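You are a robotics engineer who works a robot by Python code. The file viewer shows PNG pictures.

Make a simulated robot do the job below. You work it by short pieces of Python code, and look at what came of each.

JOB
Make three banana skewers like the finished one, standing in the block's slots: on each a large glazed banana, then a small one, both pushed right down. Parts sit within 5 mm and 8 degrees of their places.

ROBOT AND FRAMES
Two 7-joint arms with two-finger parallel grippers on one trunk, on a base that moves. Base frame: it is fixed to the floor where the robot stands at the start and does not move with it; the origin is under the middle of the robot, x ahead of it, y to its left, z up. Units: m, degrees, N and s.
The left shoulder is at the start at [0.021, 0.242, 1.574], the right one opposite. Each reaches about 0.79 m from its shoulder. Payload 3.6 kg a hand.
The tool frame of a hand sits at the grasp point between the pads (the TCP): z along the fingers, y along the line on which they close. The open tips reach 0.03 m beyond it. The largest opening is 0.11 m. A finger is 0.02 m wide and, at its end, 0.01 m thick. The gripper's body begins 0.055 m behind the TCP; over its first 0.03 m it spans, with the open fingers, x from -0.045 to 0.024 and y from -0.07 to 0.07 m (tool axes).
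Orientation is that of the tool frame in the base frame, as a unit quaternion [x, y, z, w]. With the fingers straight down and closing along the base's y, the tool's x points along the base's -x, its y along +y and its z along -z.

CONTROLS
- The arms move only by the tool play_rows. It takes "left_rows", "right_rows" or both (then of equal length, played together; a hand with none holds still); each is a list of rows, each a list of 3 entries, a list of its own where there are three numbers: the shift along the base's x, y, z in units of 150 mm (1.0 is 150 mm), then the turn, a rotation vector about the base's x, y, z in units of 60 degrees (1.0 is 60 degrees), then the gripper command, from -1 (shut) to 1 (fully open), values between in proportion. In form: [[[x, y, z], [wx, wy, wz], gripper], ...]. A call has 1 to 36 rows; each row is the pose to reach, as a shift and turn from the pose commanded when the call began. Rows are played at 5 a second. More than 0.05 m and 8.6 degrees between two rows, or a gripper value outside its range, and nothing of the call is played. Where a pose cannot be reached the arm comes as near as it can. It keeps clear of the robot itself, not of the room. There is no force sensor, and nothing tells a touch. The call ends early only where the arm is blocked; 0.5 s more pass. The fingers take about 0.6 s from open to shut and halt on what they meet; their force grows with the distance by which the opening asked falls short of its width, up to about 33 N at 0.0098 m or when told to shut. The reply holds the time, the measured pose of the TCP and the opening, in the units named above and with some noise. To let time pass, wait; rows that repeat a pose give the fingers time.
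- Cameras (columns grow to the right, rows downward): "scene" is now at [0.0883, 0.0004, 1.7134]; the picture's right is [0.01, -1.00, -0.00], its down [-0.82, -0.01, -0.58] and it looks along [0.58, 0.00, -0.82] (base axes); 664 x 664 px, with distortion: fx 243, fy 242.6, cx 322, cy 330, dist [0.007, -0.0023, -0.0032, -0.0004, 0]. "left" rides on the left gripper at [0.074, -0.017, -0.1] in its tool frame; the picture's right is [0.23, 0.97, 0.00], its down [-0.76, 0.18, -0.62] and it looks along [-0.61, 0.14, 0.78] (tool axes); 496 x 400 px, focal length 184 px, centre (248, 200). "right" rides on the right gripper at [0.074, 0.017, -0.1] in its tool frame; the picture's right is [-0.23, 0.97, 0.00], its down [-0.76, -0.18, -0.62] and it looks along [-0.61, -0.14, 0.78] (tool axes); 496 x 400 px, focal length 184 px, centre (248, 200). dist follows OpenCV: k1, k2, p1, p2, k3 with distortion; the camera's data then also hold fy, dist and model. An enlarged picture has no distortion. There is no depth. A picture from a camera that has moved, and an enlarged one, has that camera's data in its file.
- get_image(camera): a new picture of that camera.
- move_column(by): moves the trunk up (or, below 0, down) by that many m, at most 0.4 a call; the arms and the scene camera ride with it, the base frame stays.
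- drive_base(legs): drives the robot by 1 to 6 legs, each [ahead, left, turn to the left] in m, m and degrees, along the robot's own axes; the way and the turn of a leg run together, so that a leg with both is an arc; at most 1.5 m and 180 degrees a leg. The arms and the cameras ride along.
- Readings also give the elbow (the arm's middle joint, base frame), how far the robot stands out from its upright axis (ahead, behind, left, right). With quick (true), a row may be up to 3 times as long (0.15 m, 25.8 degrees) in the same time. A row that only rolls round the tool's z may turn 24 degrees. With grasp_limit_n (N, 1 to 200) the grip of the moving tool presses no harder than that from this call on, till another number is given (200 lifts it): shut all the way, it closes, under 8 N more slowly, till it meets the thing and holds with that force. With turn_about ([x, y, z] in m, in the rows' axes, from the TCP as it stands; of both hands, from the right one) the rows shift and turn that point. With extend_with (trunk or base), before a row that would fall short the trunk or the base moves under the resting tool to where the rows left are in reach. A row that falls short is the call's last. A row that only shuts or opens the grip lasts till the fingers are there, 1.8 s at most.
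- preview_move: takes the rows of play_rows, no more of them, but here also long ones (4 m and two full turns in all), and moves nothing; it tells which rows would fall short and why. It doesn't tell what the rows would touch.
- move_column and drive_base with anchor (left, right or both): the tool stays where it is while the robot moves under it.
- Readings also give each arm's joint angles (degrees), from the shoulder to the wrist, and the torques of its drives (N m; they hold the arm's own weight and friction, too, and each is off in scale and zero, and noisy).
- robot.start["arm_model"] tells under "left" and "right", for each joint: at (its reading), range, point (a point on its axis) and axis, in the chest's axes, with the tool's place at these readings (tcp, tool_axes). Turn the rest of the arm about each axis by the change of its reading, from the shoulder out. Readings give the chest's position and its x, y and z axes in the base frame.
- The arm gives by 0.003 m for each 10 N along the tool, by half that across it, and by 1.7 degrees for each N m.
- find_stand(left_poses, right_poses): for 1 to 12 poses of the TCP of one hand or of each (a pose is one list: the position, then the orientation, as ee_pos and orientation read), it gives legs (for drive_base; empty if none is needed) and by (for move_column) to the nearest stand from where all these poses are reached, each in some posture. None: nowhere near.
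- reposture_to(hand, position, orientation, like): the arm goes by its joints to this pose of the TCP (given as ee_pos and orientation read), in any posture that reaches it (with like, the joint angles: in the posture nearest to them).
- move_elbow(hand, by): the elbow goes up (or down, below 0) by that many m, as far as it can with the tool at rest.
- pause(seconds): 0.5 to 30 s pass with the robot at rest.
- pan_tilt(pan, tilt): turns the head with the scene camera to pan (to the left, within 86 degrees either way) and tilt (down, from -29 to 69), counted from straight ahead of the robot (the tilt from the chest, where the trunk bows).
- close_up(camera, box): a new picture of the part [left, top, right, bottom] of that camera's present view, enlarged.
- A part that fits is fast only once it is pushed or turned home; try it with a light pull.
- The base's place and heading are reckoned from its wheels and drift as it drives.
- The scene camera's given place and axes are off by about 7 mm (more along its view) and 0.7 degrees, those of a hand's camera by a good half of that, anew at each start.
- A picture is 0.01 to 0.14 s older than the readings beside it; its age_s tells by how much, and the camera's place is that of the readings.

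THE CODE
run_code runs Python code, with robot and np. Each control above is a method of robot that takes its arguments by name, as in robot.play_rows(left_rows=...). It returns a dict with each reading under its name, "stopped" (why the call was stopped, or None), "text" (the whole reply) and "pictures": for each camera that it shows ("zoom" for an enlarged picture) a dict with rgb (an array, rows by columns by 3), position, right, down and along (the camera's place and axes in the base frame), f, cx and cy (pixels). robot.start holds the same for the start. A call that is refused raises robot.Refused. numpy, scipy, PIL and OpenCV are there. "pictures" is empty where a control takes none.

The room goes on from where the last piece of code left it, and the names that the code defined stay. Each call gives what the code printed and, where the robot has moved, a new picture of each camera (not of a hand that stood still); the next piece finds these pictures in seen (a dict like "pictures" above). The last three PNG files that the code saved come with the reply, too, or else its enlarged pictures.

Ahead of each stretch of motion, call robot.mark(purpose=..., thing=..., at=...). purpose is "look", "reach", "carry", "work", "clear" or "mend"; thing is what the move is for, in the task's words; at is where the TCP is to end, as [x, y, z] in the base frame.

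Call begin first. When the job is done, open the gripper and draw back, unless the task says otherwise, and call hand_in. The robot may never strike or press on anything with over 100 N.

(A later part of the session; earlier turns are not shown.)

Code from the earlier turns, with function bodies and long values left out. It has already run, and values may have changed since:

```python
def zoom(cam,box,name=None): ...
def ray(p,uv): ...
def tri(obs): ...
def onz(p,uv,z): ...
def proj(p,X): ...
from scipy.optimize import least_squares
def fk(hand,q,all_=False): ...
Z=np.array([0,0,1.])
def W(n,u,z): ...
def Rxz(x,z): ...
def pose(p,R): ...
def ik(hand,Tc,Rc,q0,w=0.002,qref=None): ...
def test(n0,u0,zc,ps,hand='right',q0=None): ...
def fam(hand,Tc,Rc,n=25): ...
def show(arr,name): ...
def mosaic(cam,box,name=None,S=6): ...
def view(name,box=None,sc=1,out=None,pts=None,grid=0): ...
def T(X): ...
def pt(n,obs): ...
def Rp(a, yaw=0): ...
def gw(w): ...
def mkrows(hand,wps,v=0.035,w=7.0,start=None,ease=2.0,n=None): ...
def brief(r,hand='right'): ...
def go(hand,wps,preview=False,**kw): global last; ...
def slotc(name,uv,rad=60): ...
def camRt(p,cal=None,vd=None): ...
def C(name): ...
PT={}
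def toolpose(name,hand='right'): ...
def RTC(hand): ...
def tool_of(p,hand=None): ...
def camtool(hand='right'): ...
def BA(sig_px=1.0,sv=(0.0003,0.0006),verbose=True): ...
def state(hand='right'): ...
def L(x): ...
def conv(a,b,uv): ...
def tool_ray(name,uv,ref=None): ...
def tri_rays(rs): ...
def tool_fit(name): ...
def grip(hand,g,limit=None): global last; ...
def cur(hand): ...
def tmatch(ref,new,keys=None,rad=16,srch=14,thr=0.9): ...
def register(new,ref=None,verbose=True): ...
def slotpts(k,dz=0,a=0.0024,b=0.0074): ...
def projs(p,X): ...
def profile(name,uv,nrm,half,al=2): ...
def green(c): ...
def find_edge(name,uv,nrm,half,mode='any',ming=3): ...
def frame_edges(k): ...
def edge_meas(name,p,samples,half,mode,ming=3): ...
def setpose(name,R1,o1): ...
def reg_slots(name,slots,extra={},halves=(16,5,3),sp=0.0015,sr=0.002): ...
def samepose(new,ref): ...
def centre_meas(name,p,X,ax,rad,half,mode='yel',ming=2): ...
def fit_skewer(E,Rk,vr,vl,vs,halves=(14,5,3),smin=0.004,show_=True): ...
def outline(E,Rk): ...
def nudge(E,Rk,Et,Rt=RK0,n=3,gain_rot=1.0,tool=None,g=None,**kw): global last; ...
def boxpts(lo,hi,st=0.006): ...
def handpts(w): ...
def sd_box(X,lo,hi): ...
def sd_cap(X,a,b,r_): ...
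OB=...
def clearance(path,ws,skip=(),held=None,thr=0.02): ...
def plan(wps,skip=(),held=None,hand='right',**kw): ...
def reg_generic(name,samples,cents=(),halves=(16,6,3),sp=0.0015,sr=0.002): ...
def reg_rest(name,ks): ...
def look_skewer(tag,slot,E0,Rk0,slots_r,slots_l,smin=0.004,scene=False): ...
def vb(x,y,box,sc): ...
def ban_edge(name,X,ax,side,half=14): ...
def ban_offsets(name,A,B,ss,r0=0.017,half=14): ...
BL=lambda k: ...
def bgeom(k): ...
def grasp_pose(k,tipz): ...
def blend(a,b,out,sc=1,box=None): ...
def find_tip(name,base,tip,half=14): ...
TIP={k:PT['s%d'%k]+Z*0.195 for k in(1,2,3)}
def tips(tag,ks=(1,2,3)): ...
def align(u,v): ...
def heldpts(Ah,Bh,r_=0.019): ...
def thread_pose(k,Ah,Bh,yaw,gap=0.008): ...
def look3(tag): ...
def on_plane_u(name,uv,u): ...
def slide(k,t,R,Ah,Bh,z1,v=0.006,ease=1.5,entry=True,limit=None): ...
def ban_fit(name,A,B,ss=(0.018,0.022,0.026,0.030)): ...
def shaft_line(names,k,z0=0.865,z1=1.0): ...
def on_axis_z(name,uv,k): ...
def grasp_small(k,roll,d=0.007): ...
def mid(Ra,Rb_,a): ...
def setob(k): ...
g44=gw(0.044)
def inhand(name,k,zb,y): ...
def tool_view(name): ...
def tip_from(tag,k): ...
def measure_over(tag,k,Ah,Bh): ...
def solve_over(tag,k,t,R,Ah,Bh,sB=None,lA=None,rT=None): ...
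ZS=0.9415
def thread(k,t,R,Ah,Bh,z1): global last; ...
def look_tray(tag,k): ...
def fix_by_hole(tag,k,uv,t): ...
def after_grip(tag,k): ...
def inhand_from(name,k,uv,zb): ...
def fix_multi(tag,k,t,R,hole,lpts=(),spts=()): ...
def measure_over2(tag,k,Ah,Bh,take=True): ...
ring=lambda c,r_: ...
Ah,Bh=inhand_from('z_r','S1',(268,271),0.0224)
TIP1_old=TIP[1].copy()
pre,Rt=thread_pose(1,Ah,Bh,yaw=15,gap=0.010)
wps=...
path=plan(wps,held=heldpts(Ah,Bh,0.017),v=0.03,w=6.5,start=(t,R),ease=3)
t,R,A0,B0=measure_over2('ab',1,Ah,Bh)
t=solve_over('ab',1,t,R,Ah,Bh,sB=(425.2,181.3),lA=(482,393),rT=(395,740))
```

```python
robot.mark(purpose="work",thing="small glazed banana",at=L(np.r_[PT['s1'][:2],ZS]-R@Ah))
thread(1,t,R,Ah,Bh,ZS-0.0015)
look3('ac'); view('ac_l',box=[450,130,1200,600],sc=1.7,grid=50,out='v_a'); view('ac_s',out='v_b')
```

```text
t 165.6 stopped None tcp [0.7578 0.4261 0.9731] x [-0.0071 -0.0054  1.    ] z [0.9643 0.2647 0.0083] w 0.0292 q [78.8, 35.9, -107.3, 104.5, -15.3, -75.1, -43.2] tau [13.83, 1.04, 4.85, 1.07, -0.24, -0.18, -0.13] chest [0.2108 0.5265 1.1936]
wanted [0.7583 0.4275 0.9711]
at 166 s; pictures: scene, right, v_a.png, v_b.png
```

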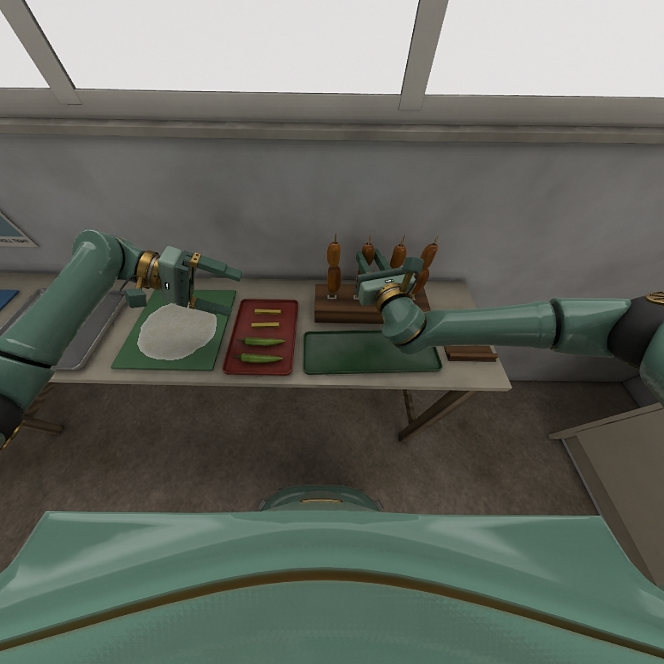

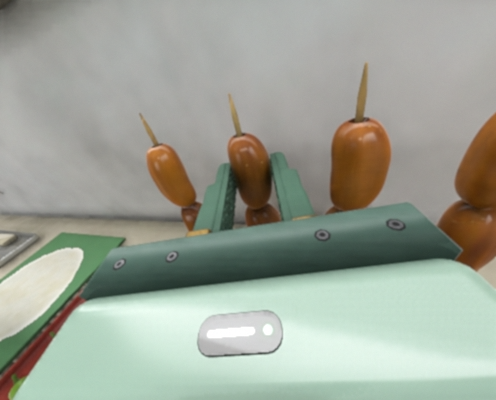

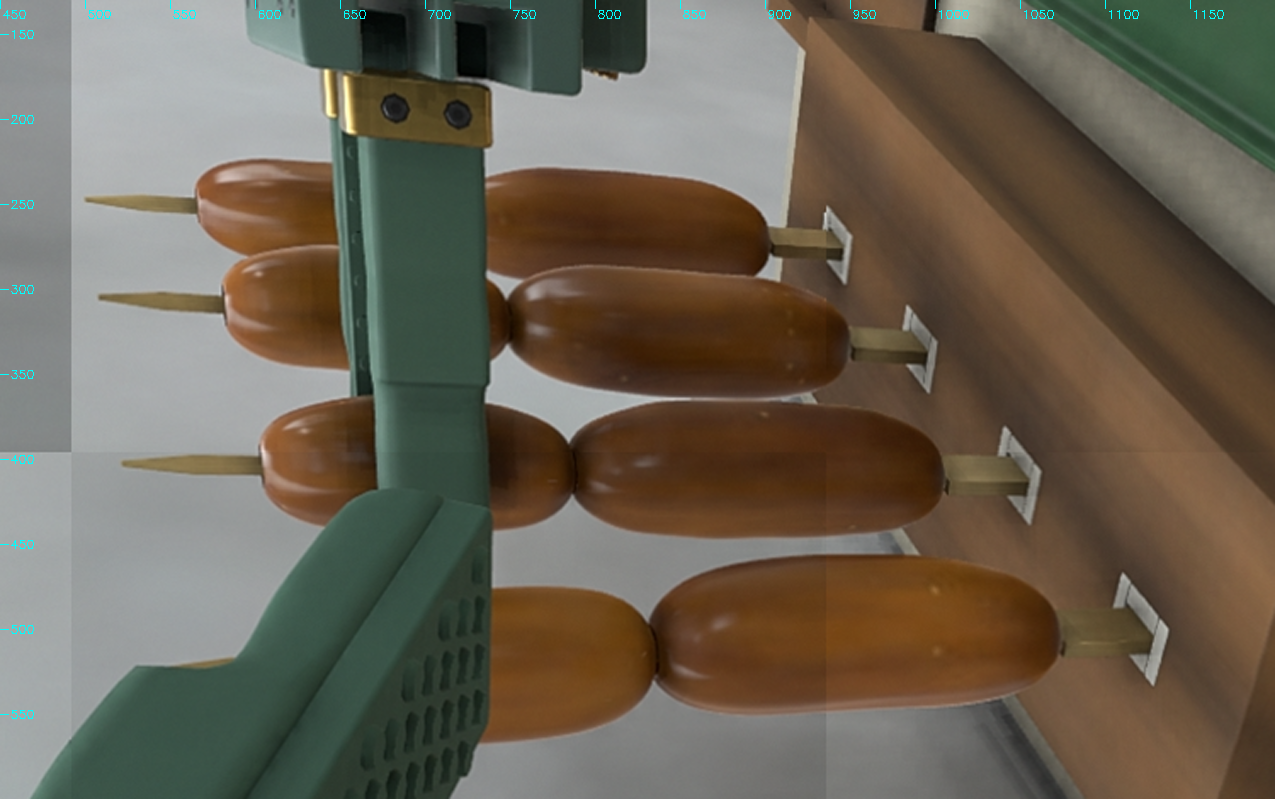

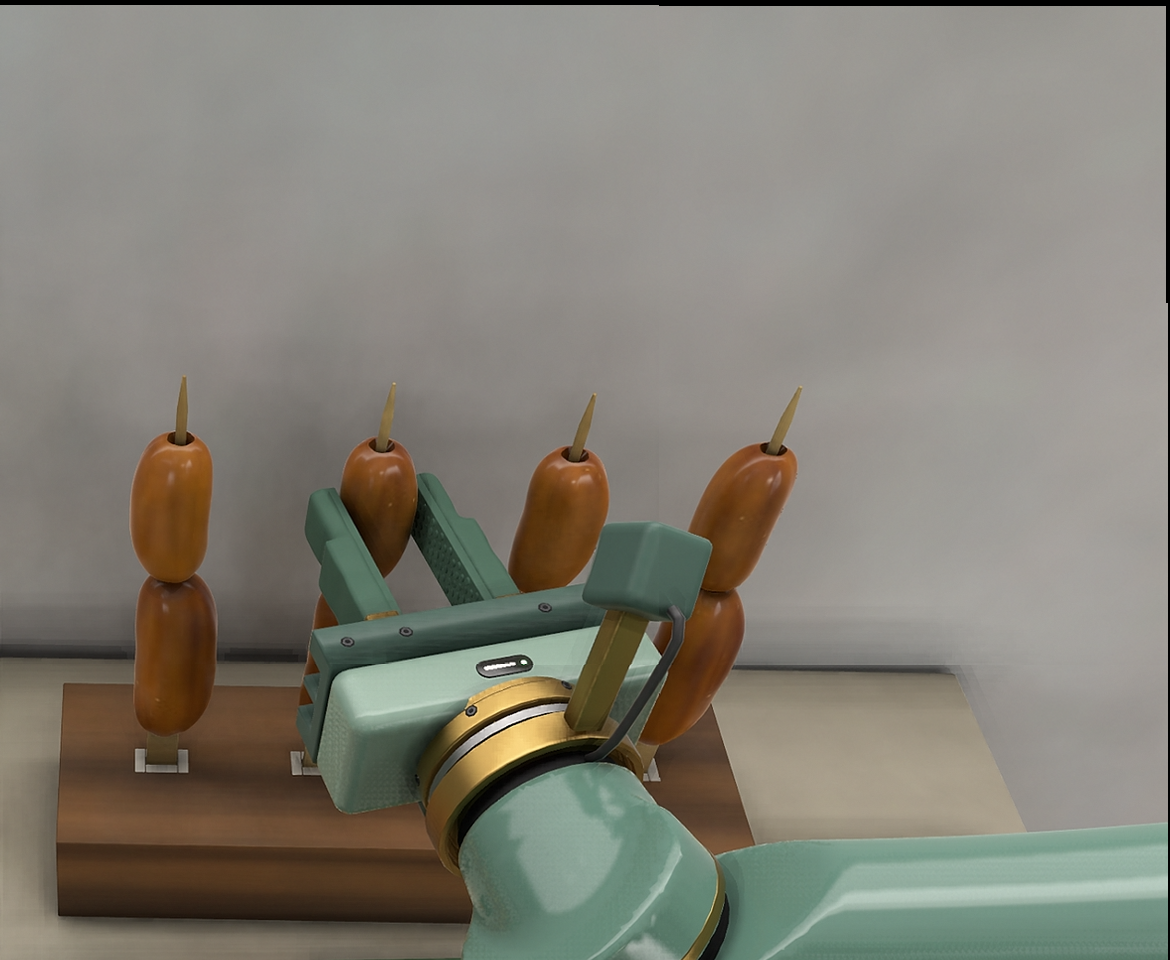

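```python
t,R=cur('right')
robot.mark(purpose="clear",thing="small glazed banana",at=L(W(0.585,0.37,0.955)))
grip('right',g44)
t,R=cur('right')
OB['b1']=('c',(0.7793,0.4356,0.87),(0.7793,0.4356,0.99),0.0175)
wps=[(t-R[:,2]*0.05,R,g44),(W(0.585,0.37,0.955),R,1.0)]
path=plan(wps,v=0.03,w=6.5,ease=3,start=(t,R))
rows,_=mkrows('right',wps,v=0.03,w=6.5,ease=3,start=(t,R))
for (p_,R_),r_ in zip(path,rows): print(T(p_),r_[2])
F,Bd=handpts(0.11); p_,R_=path[-1]
uv=np.array(projs(C('ac_s'),list(p_+np.r_[F,Bd]@R_.T))); print(uv.min(0),uv.max(0))
```

```text
t 166.4 stopped None tcp [0.7589 0.4263 0.9713] x [-0.0049 -0.0032  1.    ] z [0.9639 0.2661 0.0056] w 0.044 q [78.6, 35.8, -107.3, 104.3, -15.6, -75.2, -43.0] tau [17.34, 1.48, 6.52, 2.14, -0.7, -0.82, -0.19] chest [0.2114 0.5264 1.1934]
clearance: {'fing-sk1': (0.0143, 0), 'fing-b2': (0.0077, 0), 'fing-b1': (0.0006, 0)}
10 rows: every row is in reach
[0.7544 0.4247 0.9708] -0.20000000000000007
[0.7417 0.4213 0.9708] -0.20000000000000007
[0.7206 0.4155 0.9707] -0.20000000000000007
[0.6955 0.408  0.9702] -0.0592051695113649
[0.6706 0.4001 0.9685] 0.17728576821109904
[0.6458 0.392  0.9658] 0.41315158650848016
[0.6213 0.3835 0.962 ] 0.648215507200621
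[0.6011 0.3761 0.9583] 0.8437035461638877
[0.589  0.3715 0.9559] 0.9608374916953323
[0.585 0.37  0.955] 1.0
[383.7266 832.5994] [1288.2684 1783.7103]
at 166 s; pictures: scene, right
```

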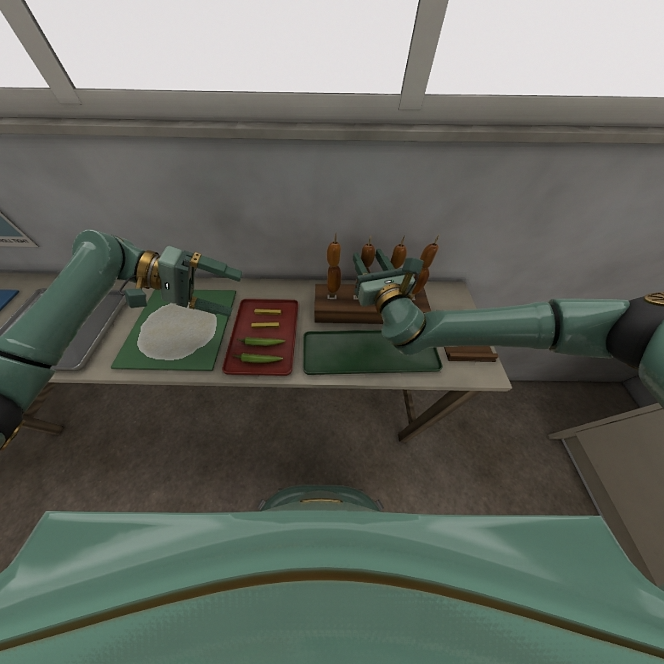

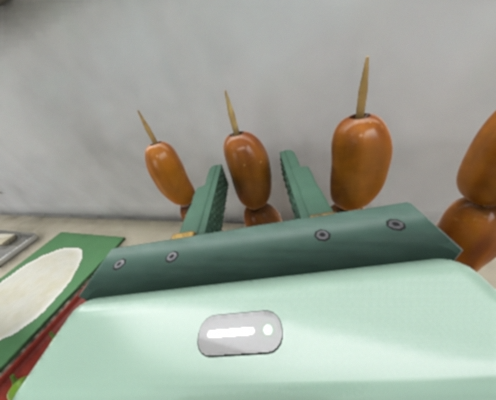

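```python
go('right',wps,v=0.03,w=6.5,ease=3,start=(t,R))
mosaic('scene',[305,215,470,345],'ad_s'); mosaic('left',[120,85,290,200],'ad_l'); mosaic('right',[130,90,380,240],'ad_r')
register('ad_s'); register('ad_l')
view('ad_s',grid=50,out='v_a'); view('ad_l',grid=50,out='v_b'); view('ad_r',grid=50,out='v_c')
```

```text
t 168.7 stopped None tcp [0.584  0.3698 0.9555] x [ 0.0009 -0.0116  0.9999] z [0.9643 0.2647 0.0022] w 0.1074 q [65.5, 53.1, -114.7, 133.8, -26.4, -96.1, -41.8] tau [10.14, 2.86, 3.57, 5.14, -0.91, -0.89, -0.06] chest [0.2123 0.5274 1.1931]
ad_s ['BTBL', 'BTFL', 'BBFL', 'BBFR', 's0'] res 0.43 moved [ 0.19 -0.16 -0.49] [-0.014 -0.01  -0.006]
ad_l ['BTFL', 'BBFL', 'BBFR', 's0'] res 0.98 moved [-0.17  0.52 -0.42] [ 0.024  0.043 -0.113]
at 169 s; pictures: scene, right, v_a.png, v_b.png, v_c.png
```

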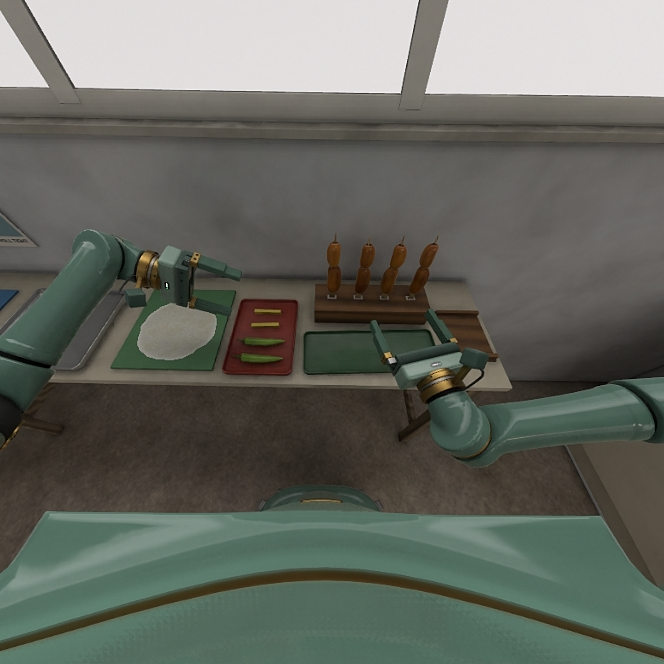

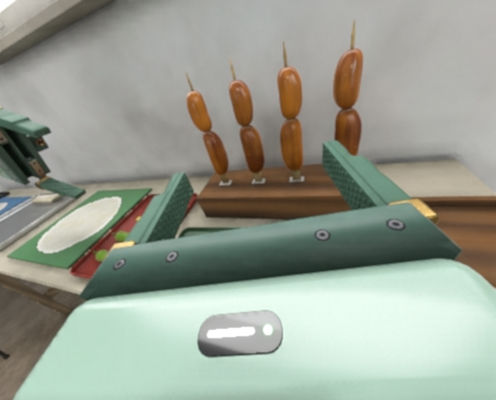

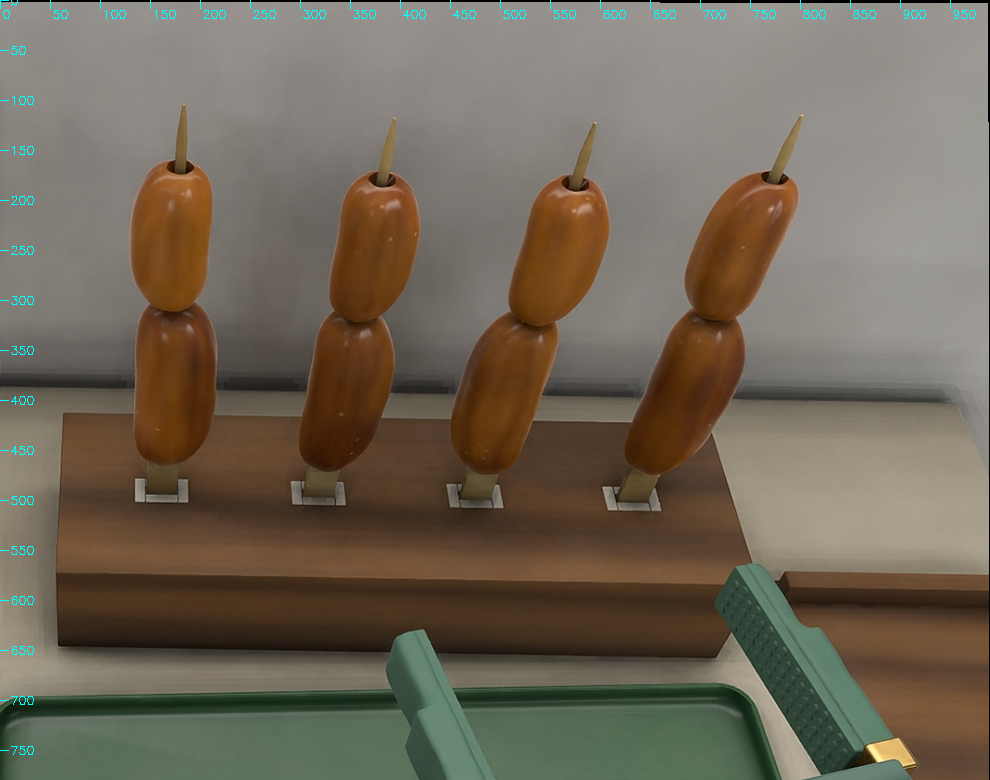

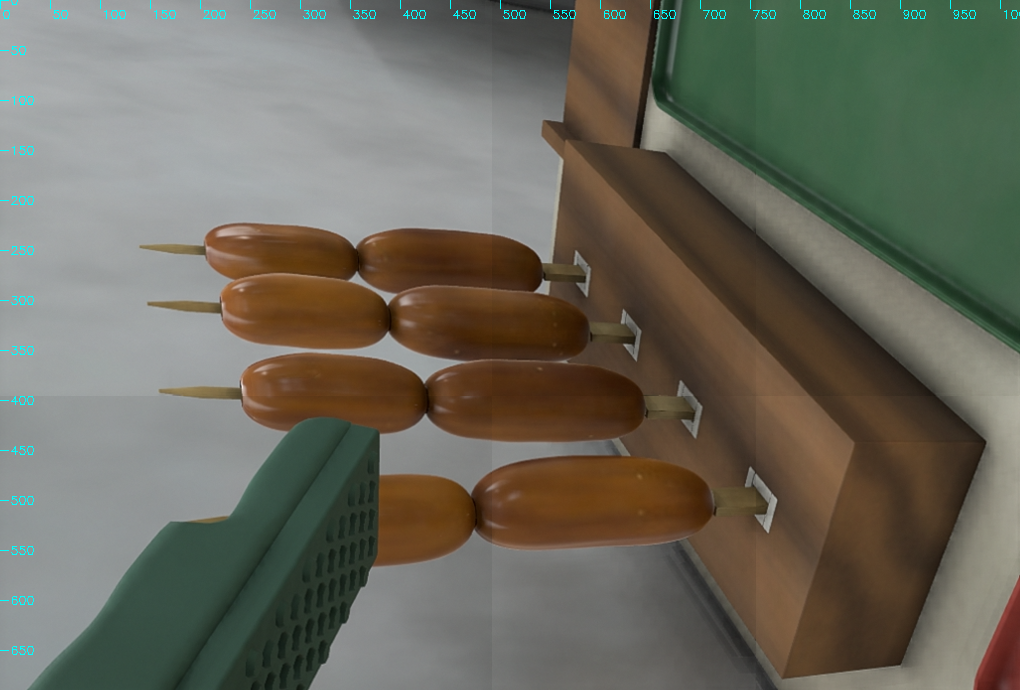

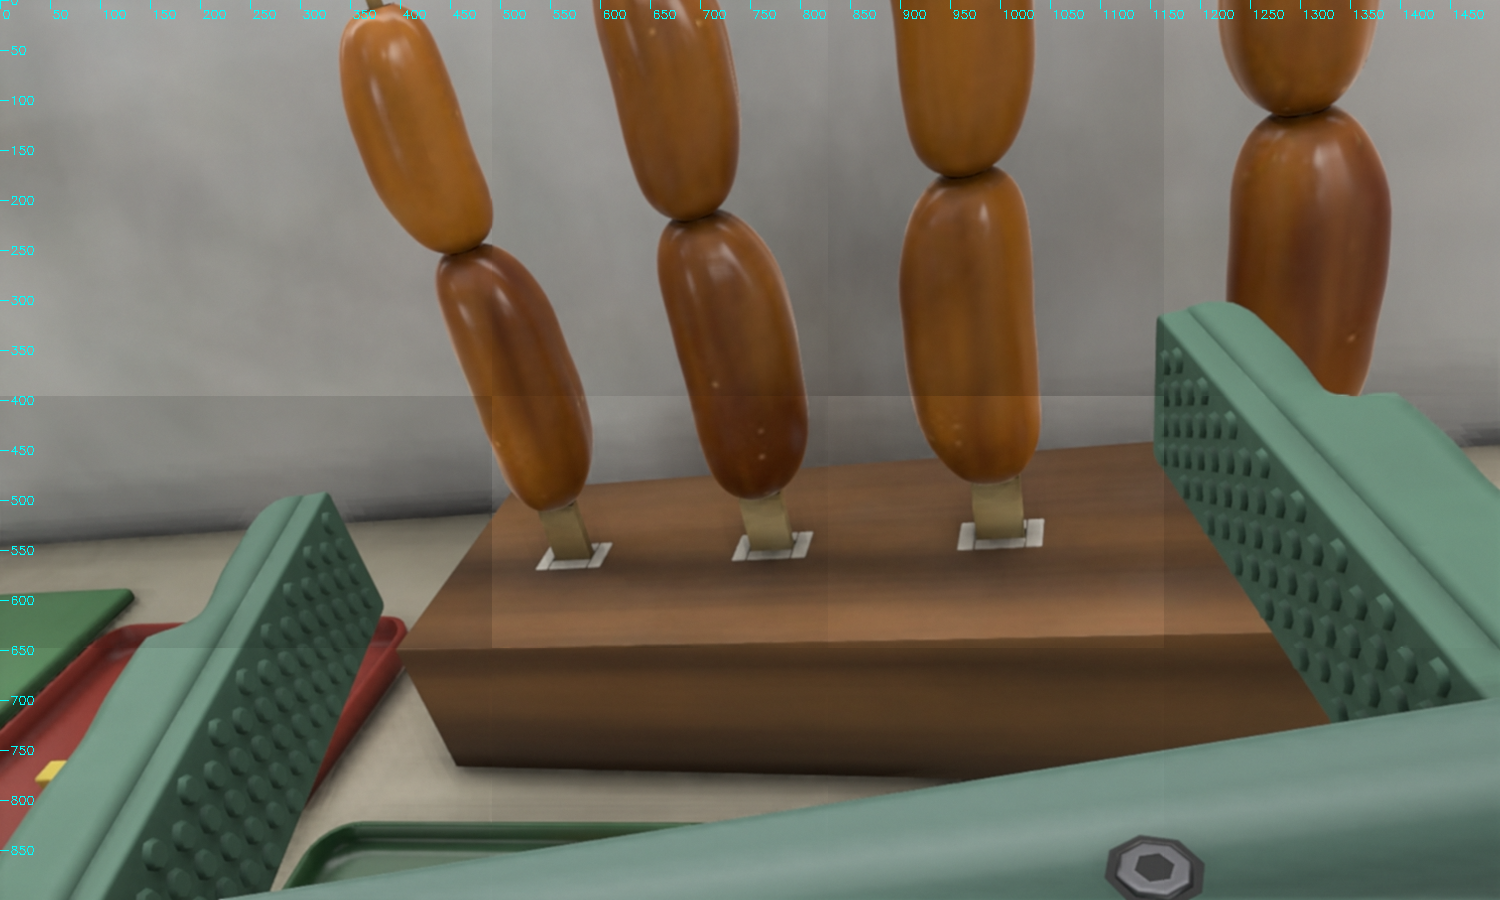

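```python
cs,cl=C('ad_s'),C('ad_l')
S={0:((184,104),(180.5,167)),1:((394,118),(382,180)),2:((595,122),(575,184)),3:((801,115),(775,177))}
Lp={0:((713,502),(475,511),None,None),1:((645,407),(427,401),(241,393),(159,391)),2:((590,332),(390,319),(221,308),(147,303)),3:((542,272),(358,260),(205,251),(139,246))}
AX={}
for k in range(4):
    base=PT['s%d'%k]
    if k: tip,e=tri([(cs,np.array(S[k][0],float)),(cl,np.array(Lp[k][3],float))])
    else: tip=onz(cs,S[0][0],1.030); e=None
    ax=(tip-base)/np.linalg.norm(tip-base); AX[k]=(base,ax)
    def along(c,uv):
        s=least_squares(lambda s: proj(c,base+ax*s[0])-np.array(uv),[0.1],x_scale=1e-3); return round(float(s.x[0])*1e3,1)
    print(k,'tip',T(tip),'lean deg',round(np.degrees(np.arccos(ax[2])),2),'large lower',along(cl,Lp[k][0]),'joint',along(cl,Lp[k][1]),'small top',along(cs,S[k][1]),'tip',along(cs,S[k][0]))
```

```text
0 tip [0.7821 0.5079 1.03  ] lean deg 0.85 large lower 19.8 joint 107.1 small top 170.4 tip 195.7
1 tip [0.7761 0.4344 1.0297] lean deg 0.99 large lower 19.7 joint 107.2 small top 169.9 tip 195.4
2 tip [0.7754 0.3644 1.0299] lean deg 1.19 large lower 19.7 joint 107.1 small top 170.0 tip 195.6
3 tip [0.7815 0.291  1.03  ] lean deg 0.65 large lower 20.7 joint 107.3 small top 170.7 tip 195.6
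at 169 s; pictures: none, as the robot has not moved
```

```python
for k in range(4):
    base,ax=AX[k]
    for nm,(a,b,r0) in {'large':(0.0197,0.107,0.017),'small':(0.107,0.170,0.0155)}.items():
        A,B=base+ax*a,base+ax*b; rows_=[];rhs=[]
        for v in('ad_s','ad_l'):
            try:
                o=ban_offsets(v,A,B,np.array([-0.006,0,0.006]),r0=r0,half=16)
            except Exception as e: print(e); continue
            d=(A+B)/2-C(v)['position']; d/=np.linalg.norm(d); side=np.cross(d,ax); side/=np.linalg.norm(side)
            print(k,nm,v,'mid',np.round(o.mean(1)*1e3,1),'w',np.round((o[:,1]-o[:,0])*1e3,1),'side',np.round(T(side),2))
```

```text
0 large ad_s mid [3.6 3.5 3.3] w [34.8 34.5 33.9] side [-0.05 -1.   -0.  ]
0 large ad_l mid [1.8 1.9 1.9] w [31.5 31.4 31.6] side [-0.84 -0.54  0.01]
0 small ad_s mid [-2.5 -2.6 -2.4] w [30.4 30.5 30.7] side [-0.05 -1.   -0.  ]
0 small ad_l mid [-1.4  nan  nan] w [28.7  nan  nan] side [-0.84 -0.54  0.01]
1 large ad_s mid [3.3 3.5 3.6] w [33.2 33.9 34.4] side [-0.21 -0.98 -0.01]
1 large ad_l mid [0.8 0.8 0.9] w [30.6 30.3 30.7] side [-0.89 -0.45 -0.02]
1 small ad_s mid [2.7 2.9 2.9] w [30.4 30.2 30.2] side [-0.21 -0.98 -0.01]
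1 small ad_l mid [nan nan nan] w [nan nan nan] side [-0.89 -0.45 -0.02]
2 large ad_s mid [-3.7 -3.7 -3.6] w [34.1 33.9 33.6] side [-0.34 -0.94 -0.  ]
2 large ad_l mid [nan nan nan] w [nan nan nan] side [-0.92 -0.39 -0.02]
2 small ad_s mid [2.5 2.7 2.7] w [30.2 30.1 30.1] side [-0.34 -0.94 -0.  ]
2 small ad_l mid [0.4 0.4 0.5] w [26.9 27.  26.8] side [-0.92 -0.39 -0.02]
3 large ad_s mid [2.9 3.2 3.4] w [32.3 32.8 33.6] side [-0.46 -0.89  0.  ]
3 large ad_l mid [nan nan nan] w [nan nan nan] side [-0.94 -0.35  0.01]
3 small ad_s mid [-2.7 -2.6 -2.4] w [28.9 28.9 28.9] side [-0.46 -0.89  0.  ]
3 small ad_l mid [nan nan nan] w [nan nan nan] side [-0.94 -0.35  0.01]
at 169 s; pictures: none, as the robot has not moved
```

Request:
hand_in()

```text
Handed in.
```

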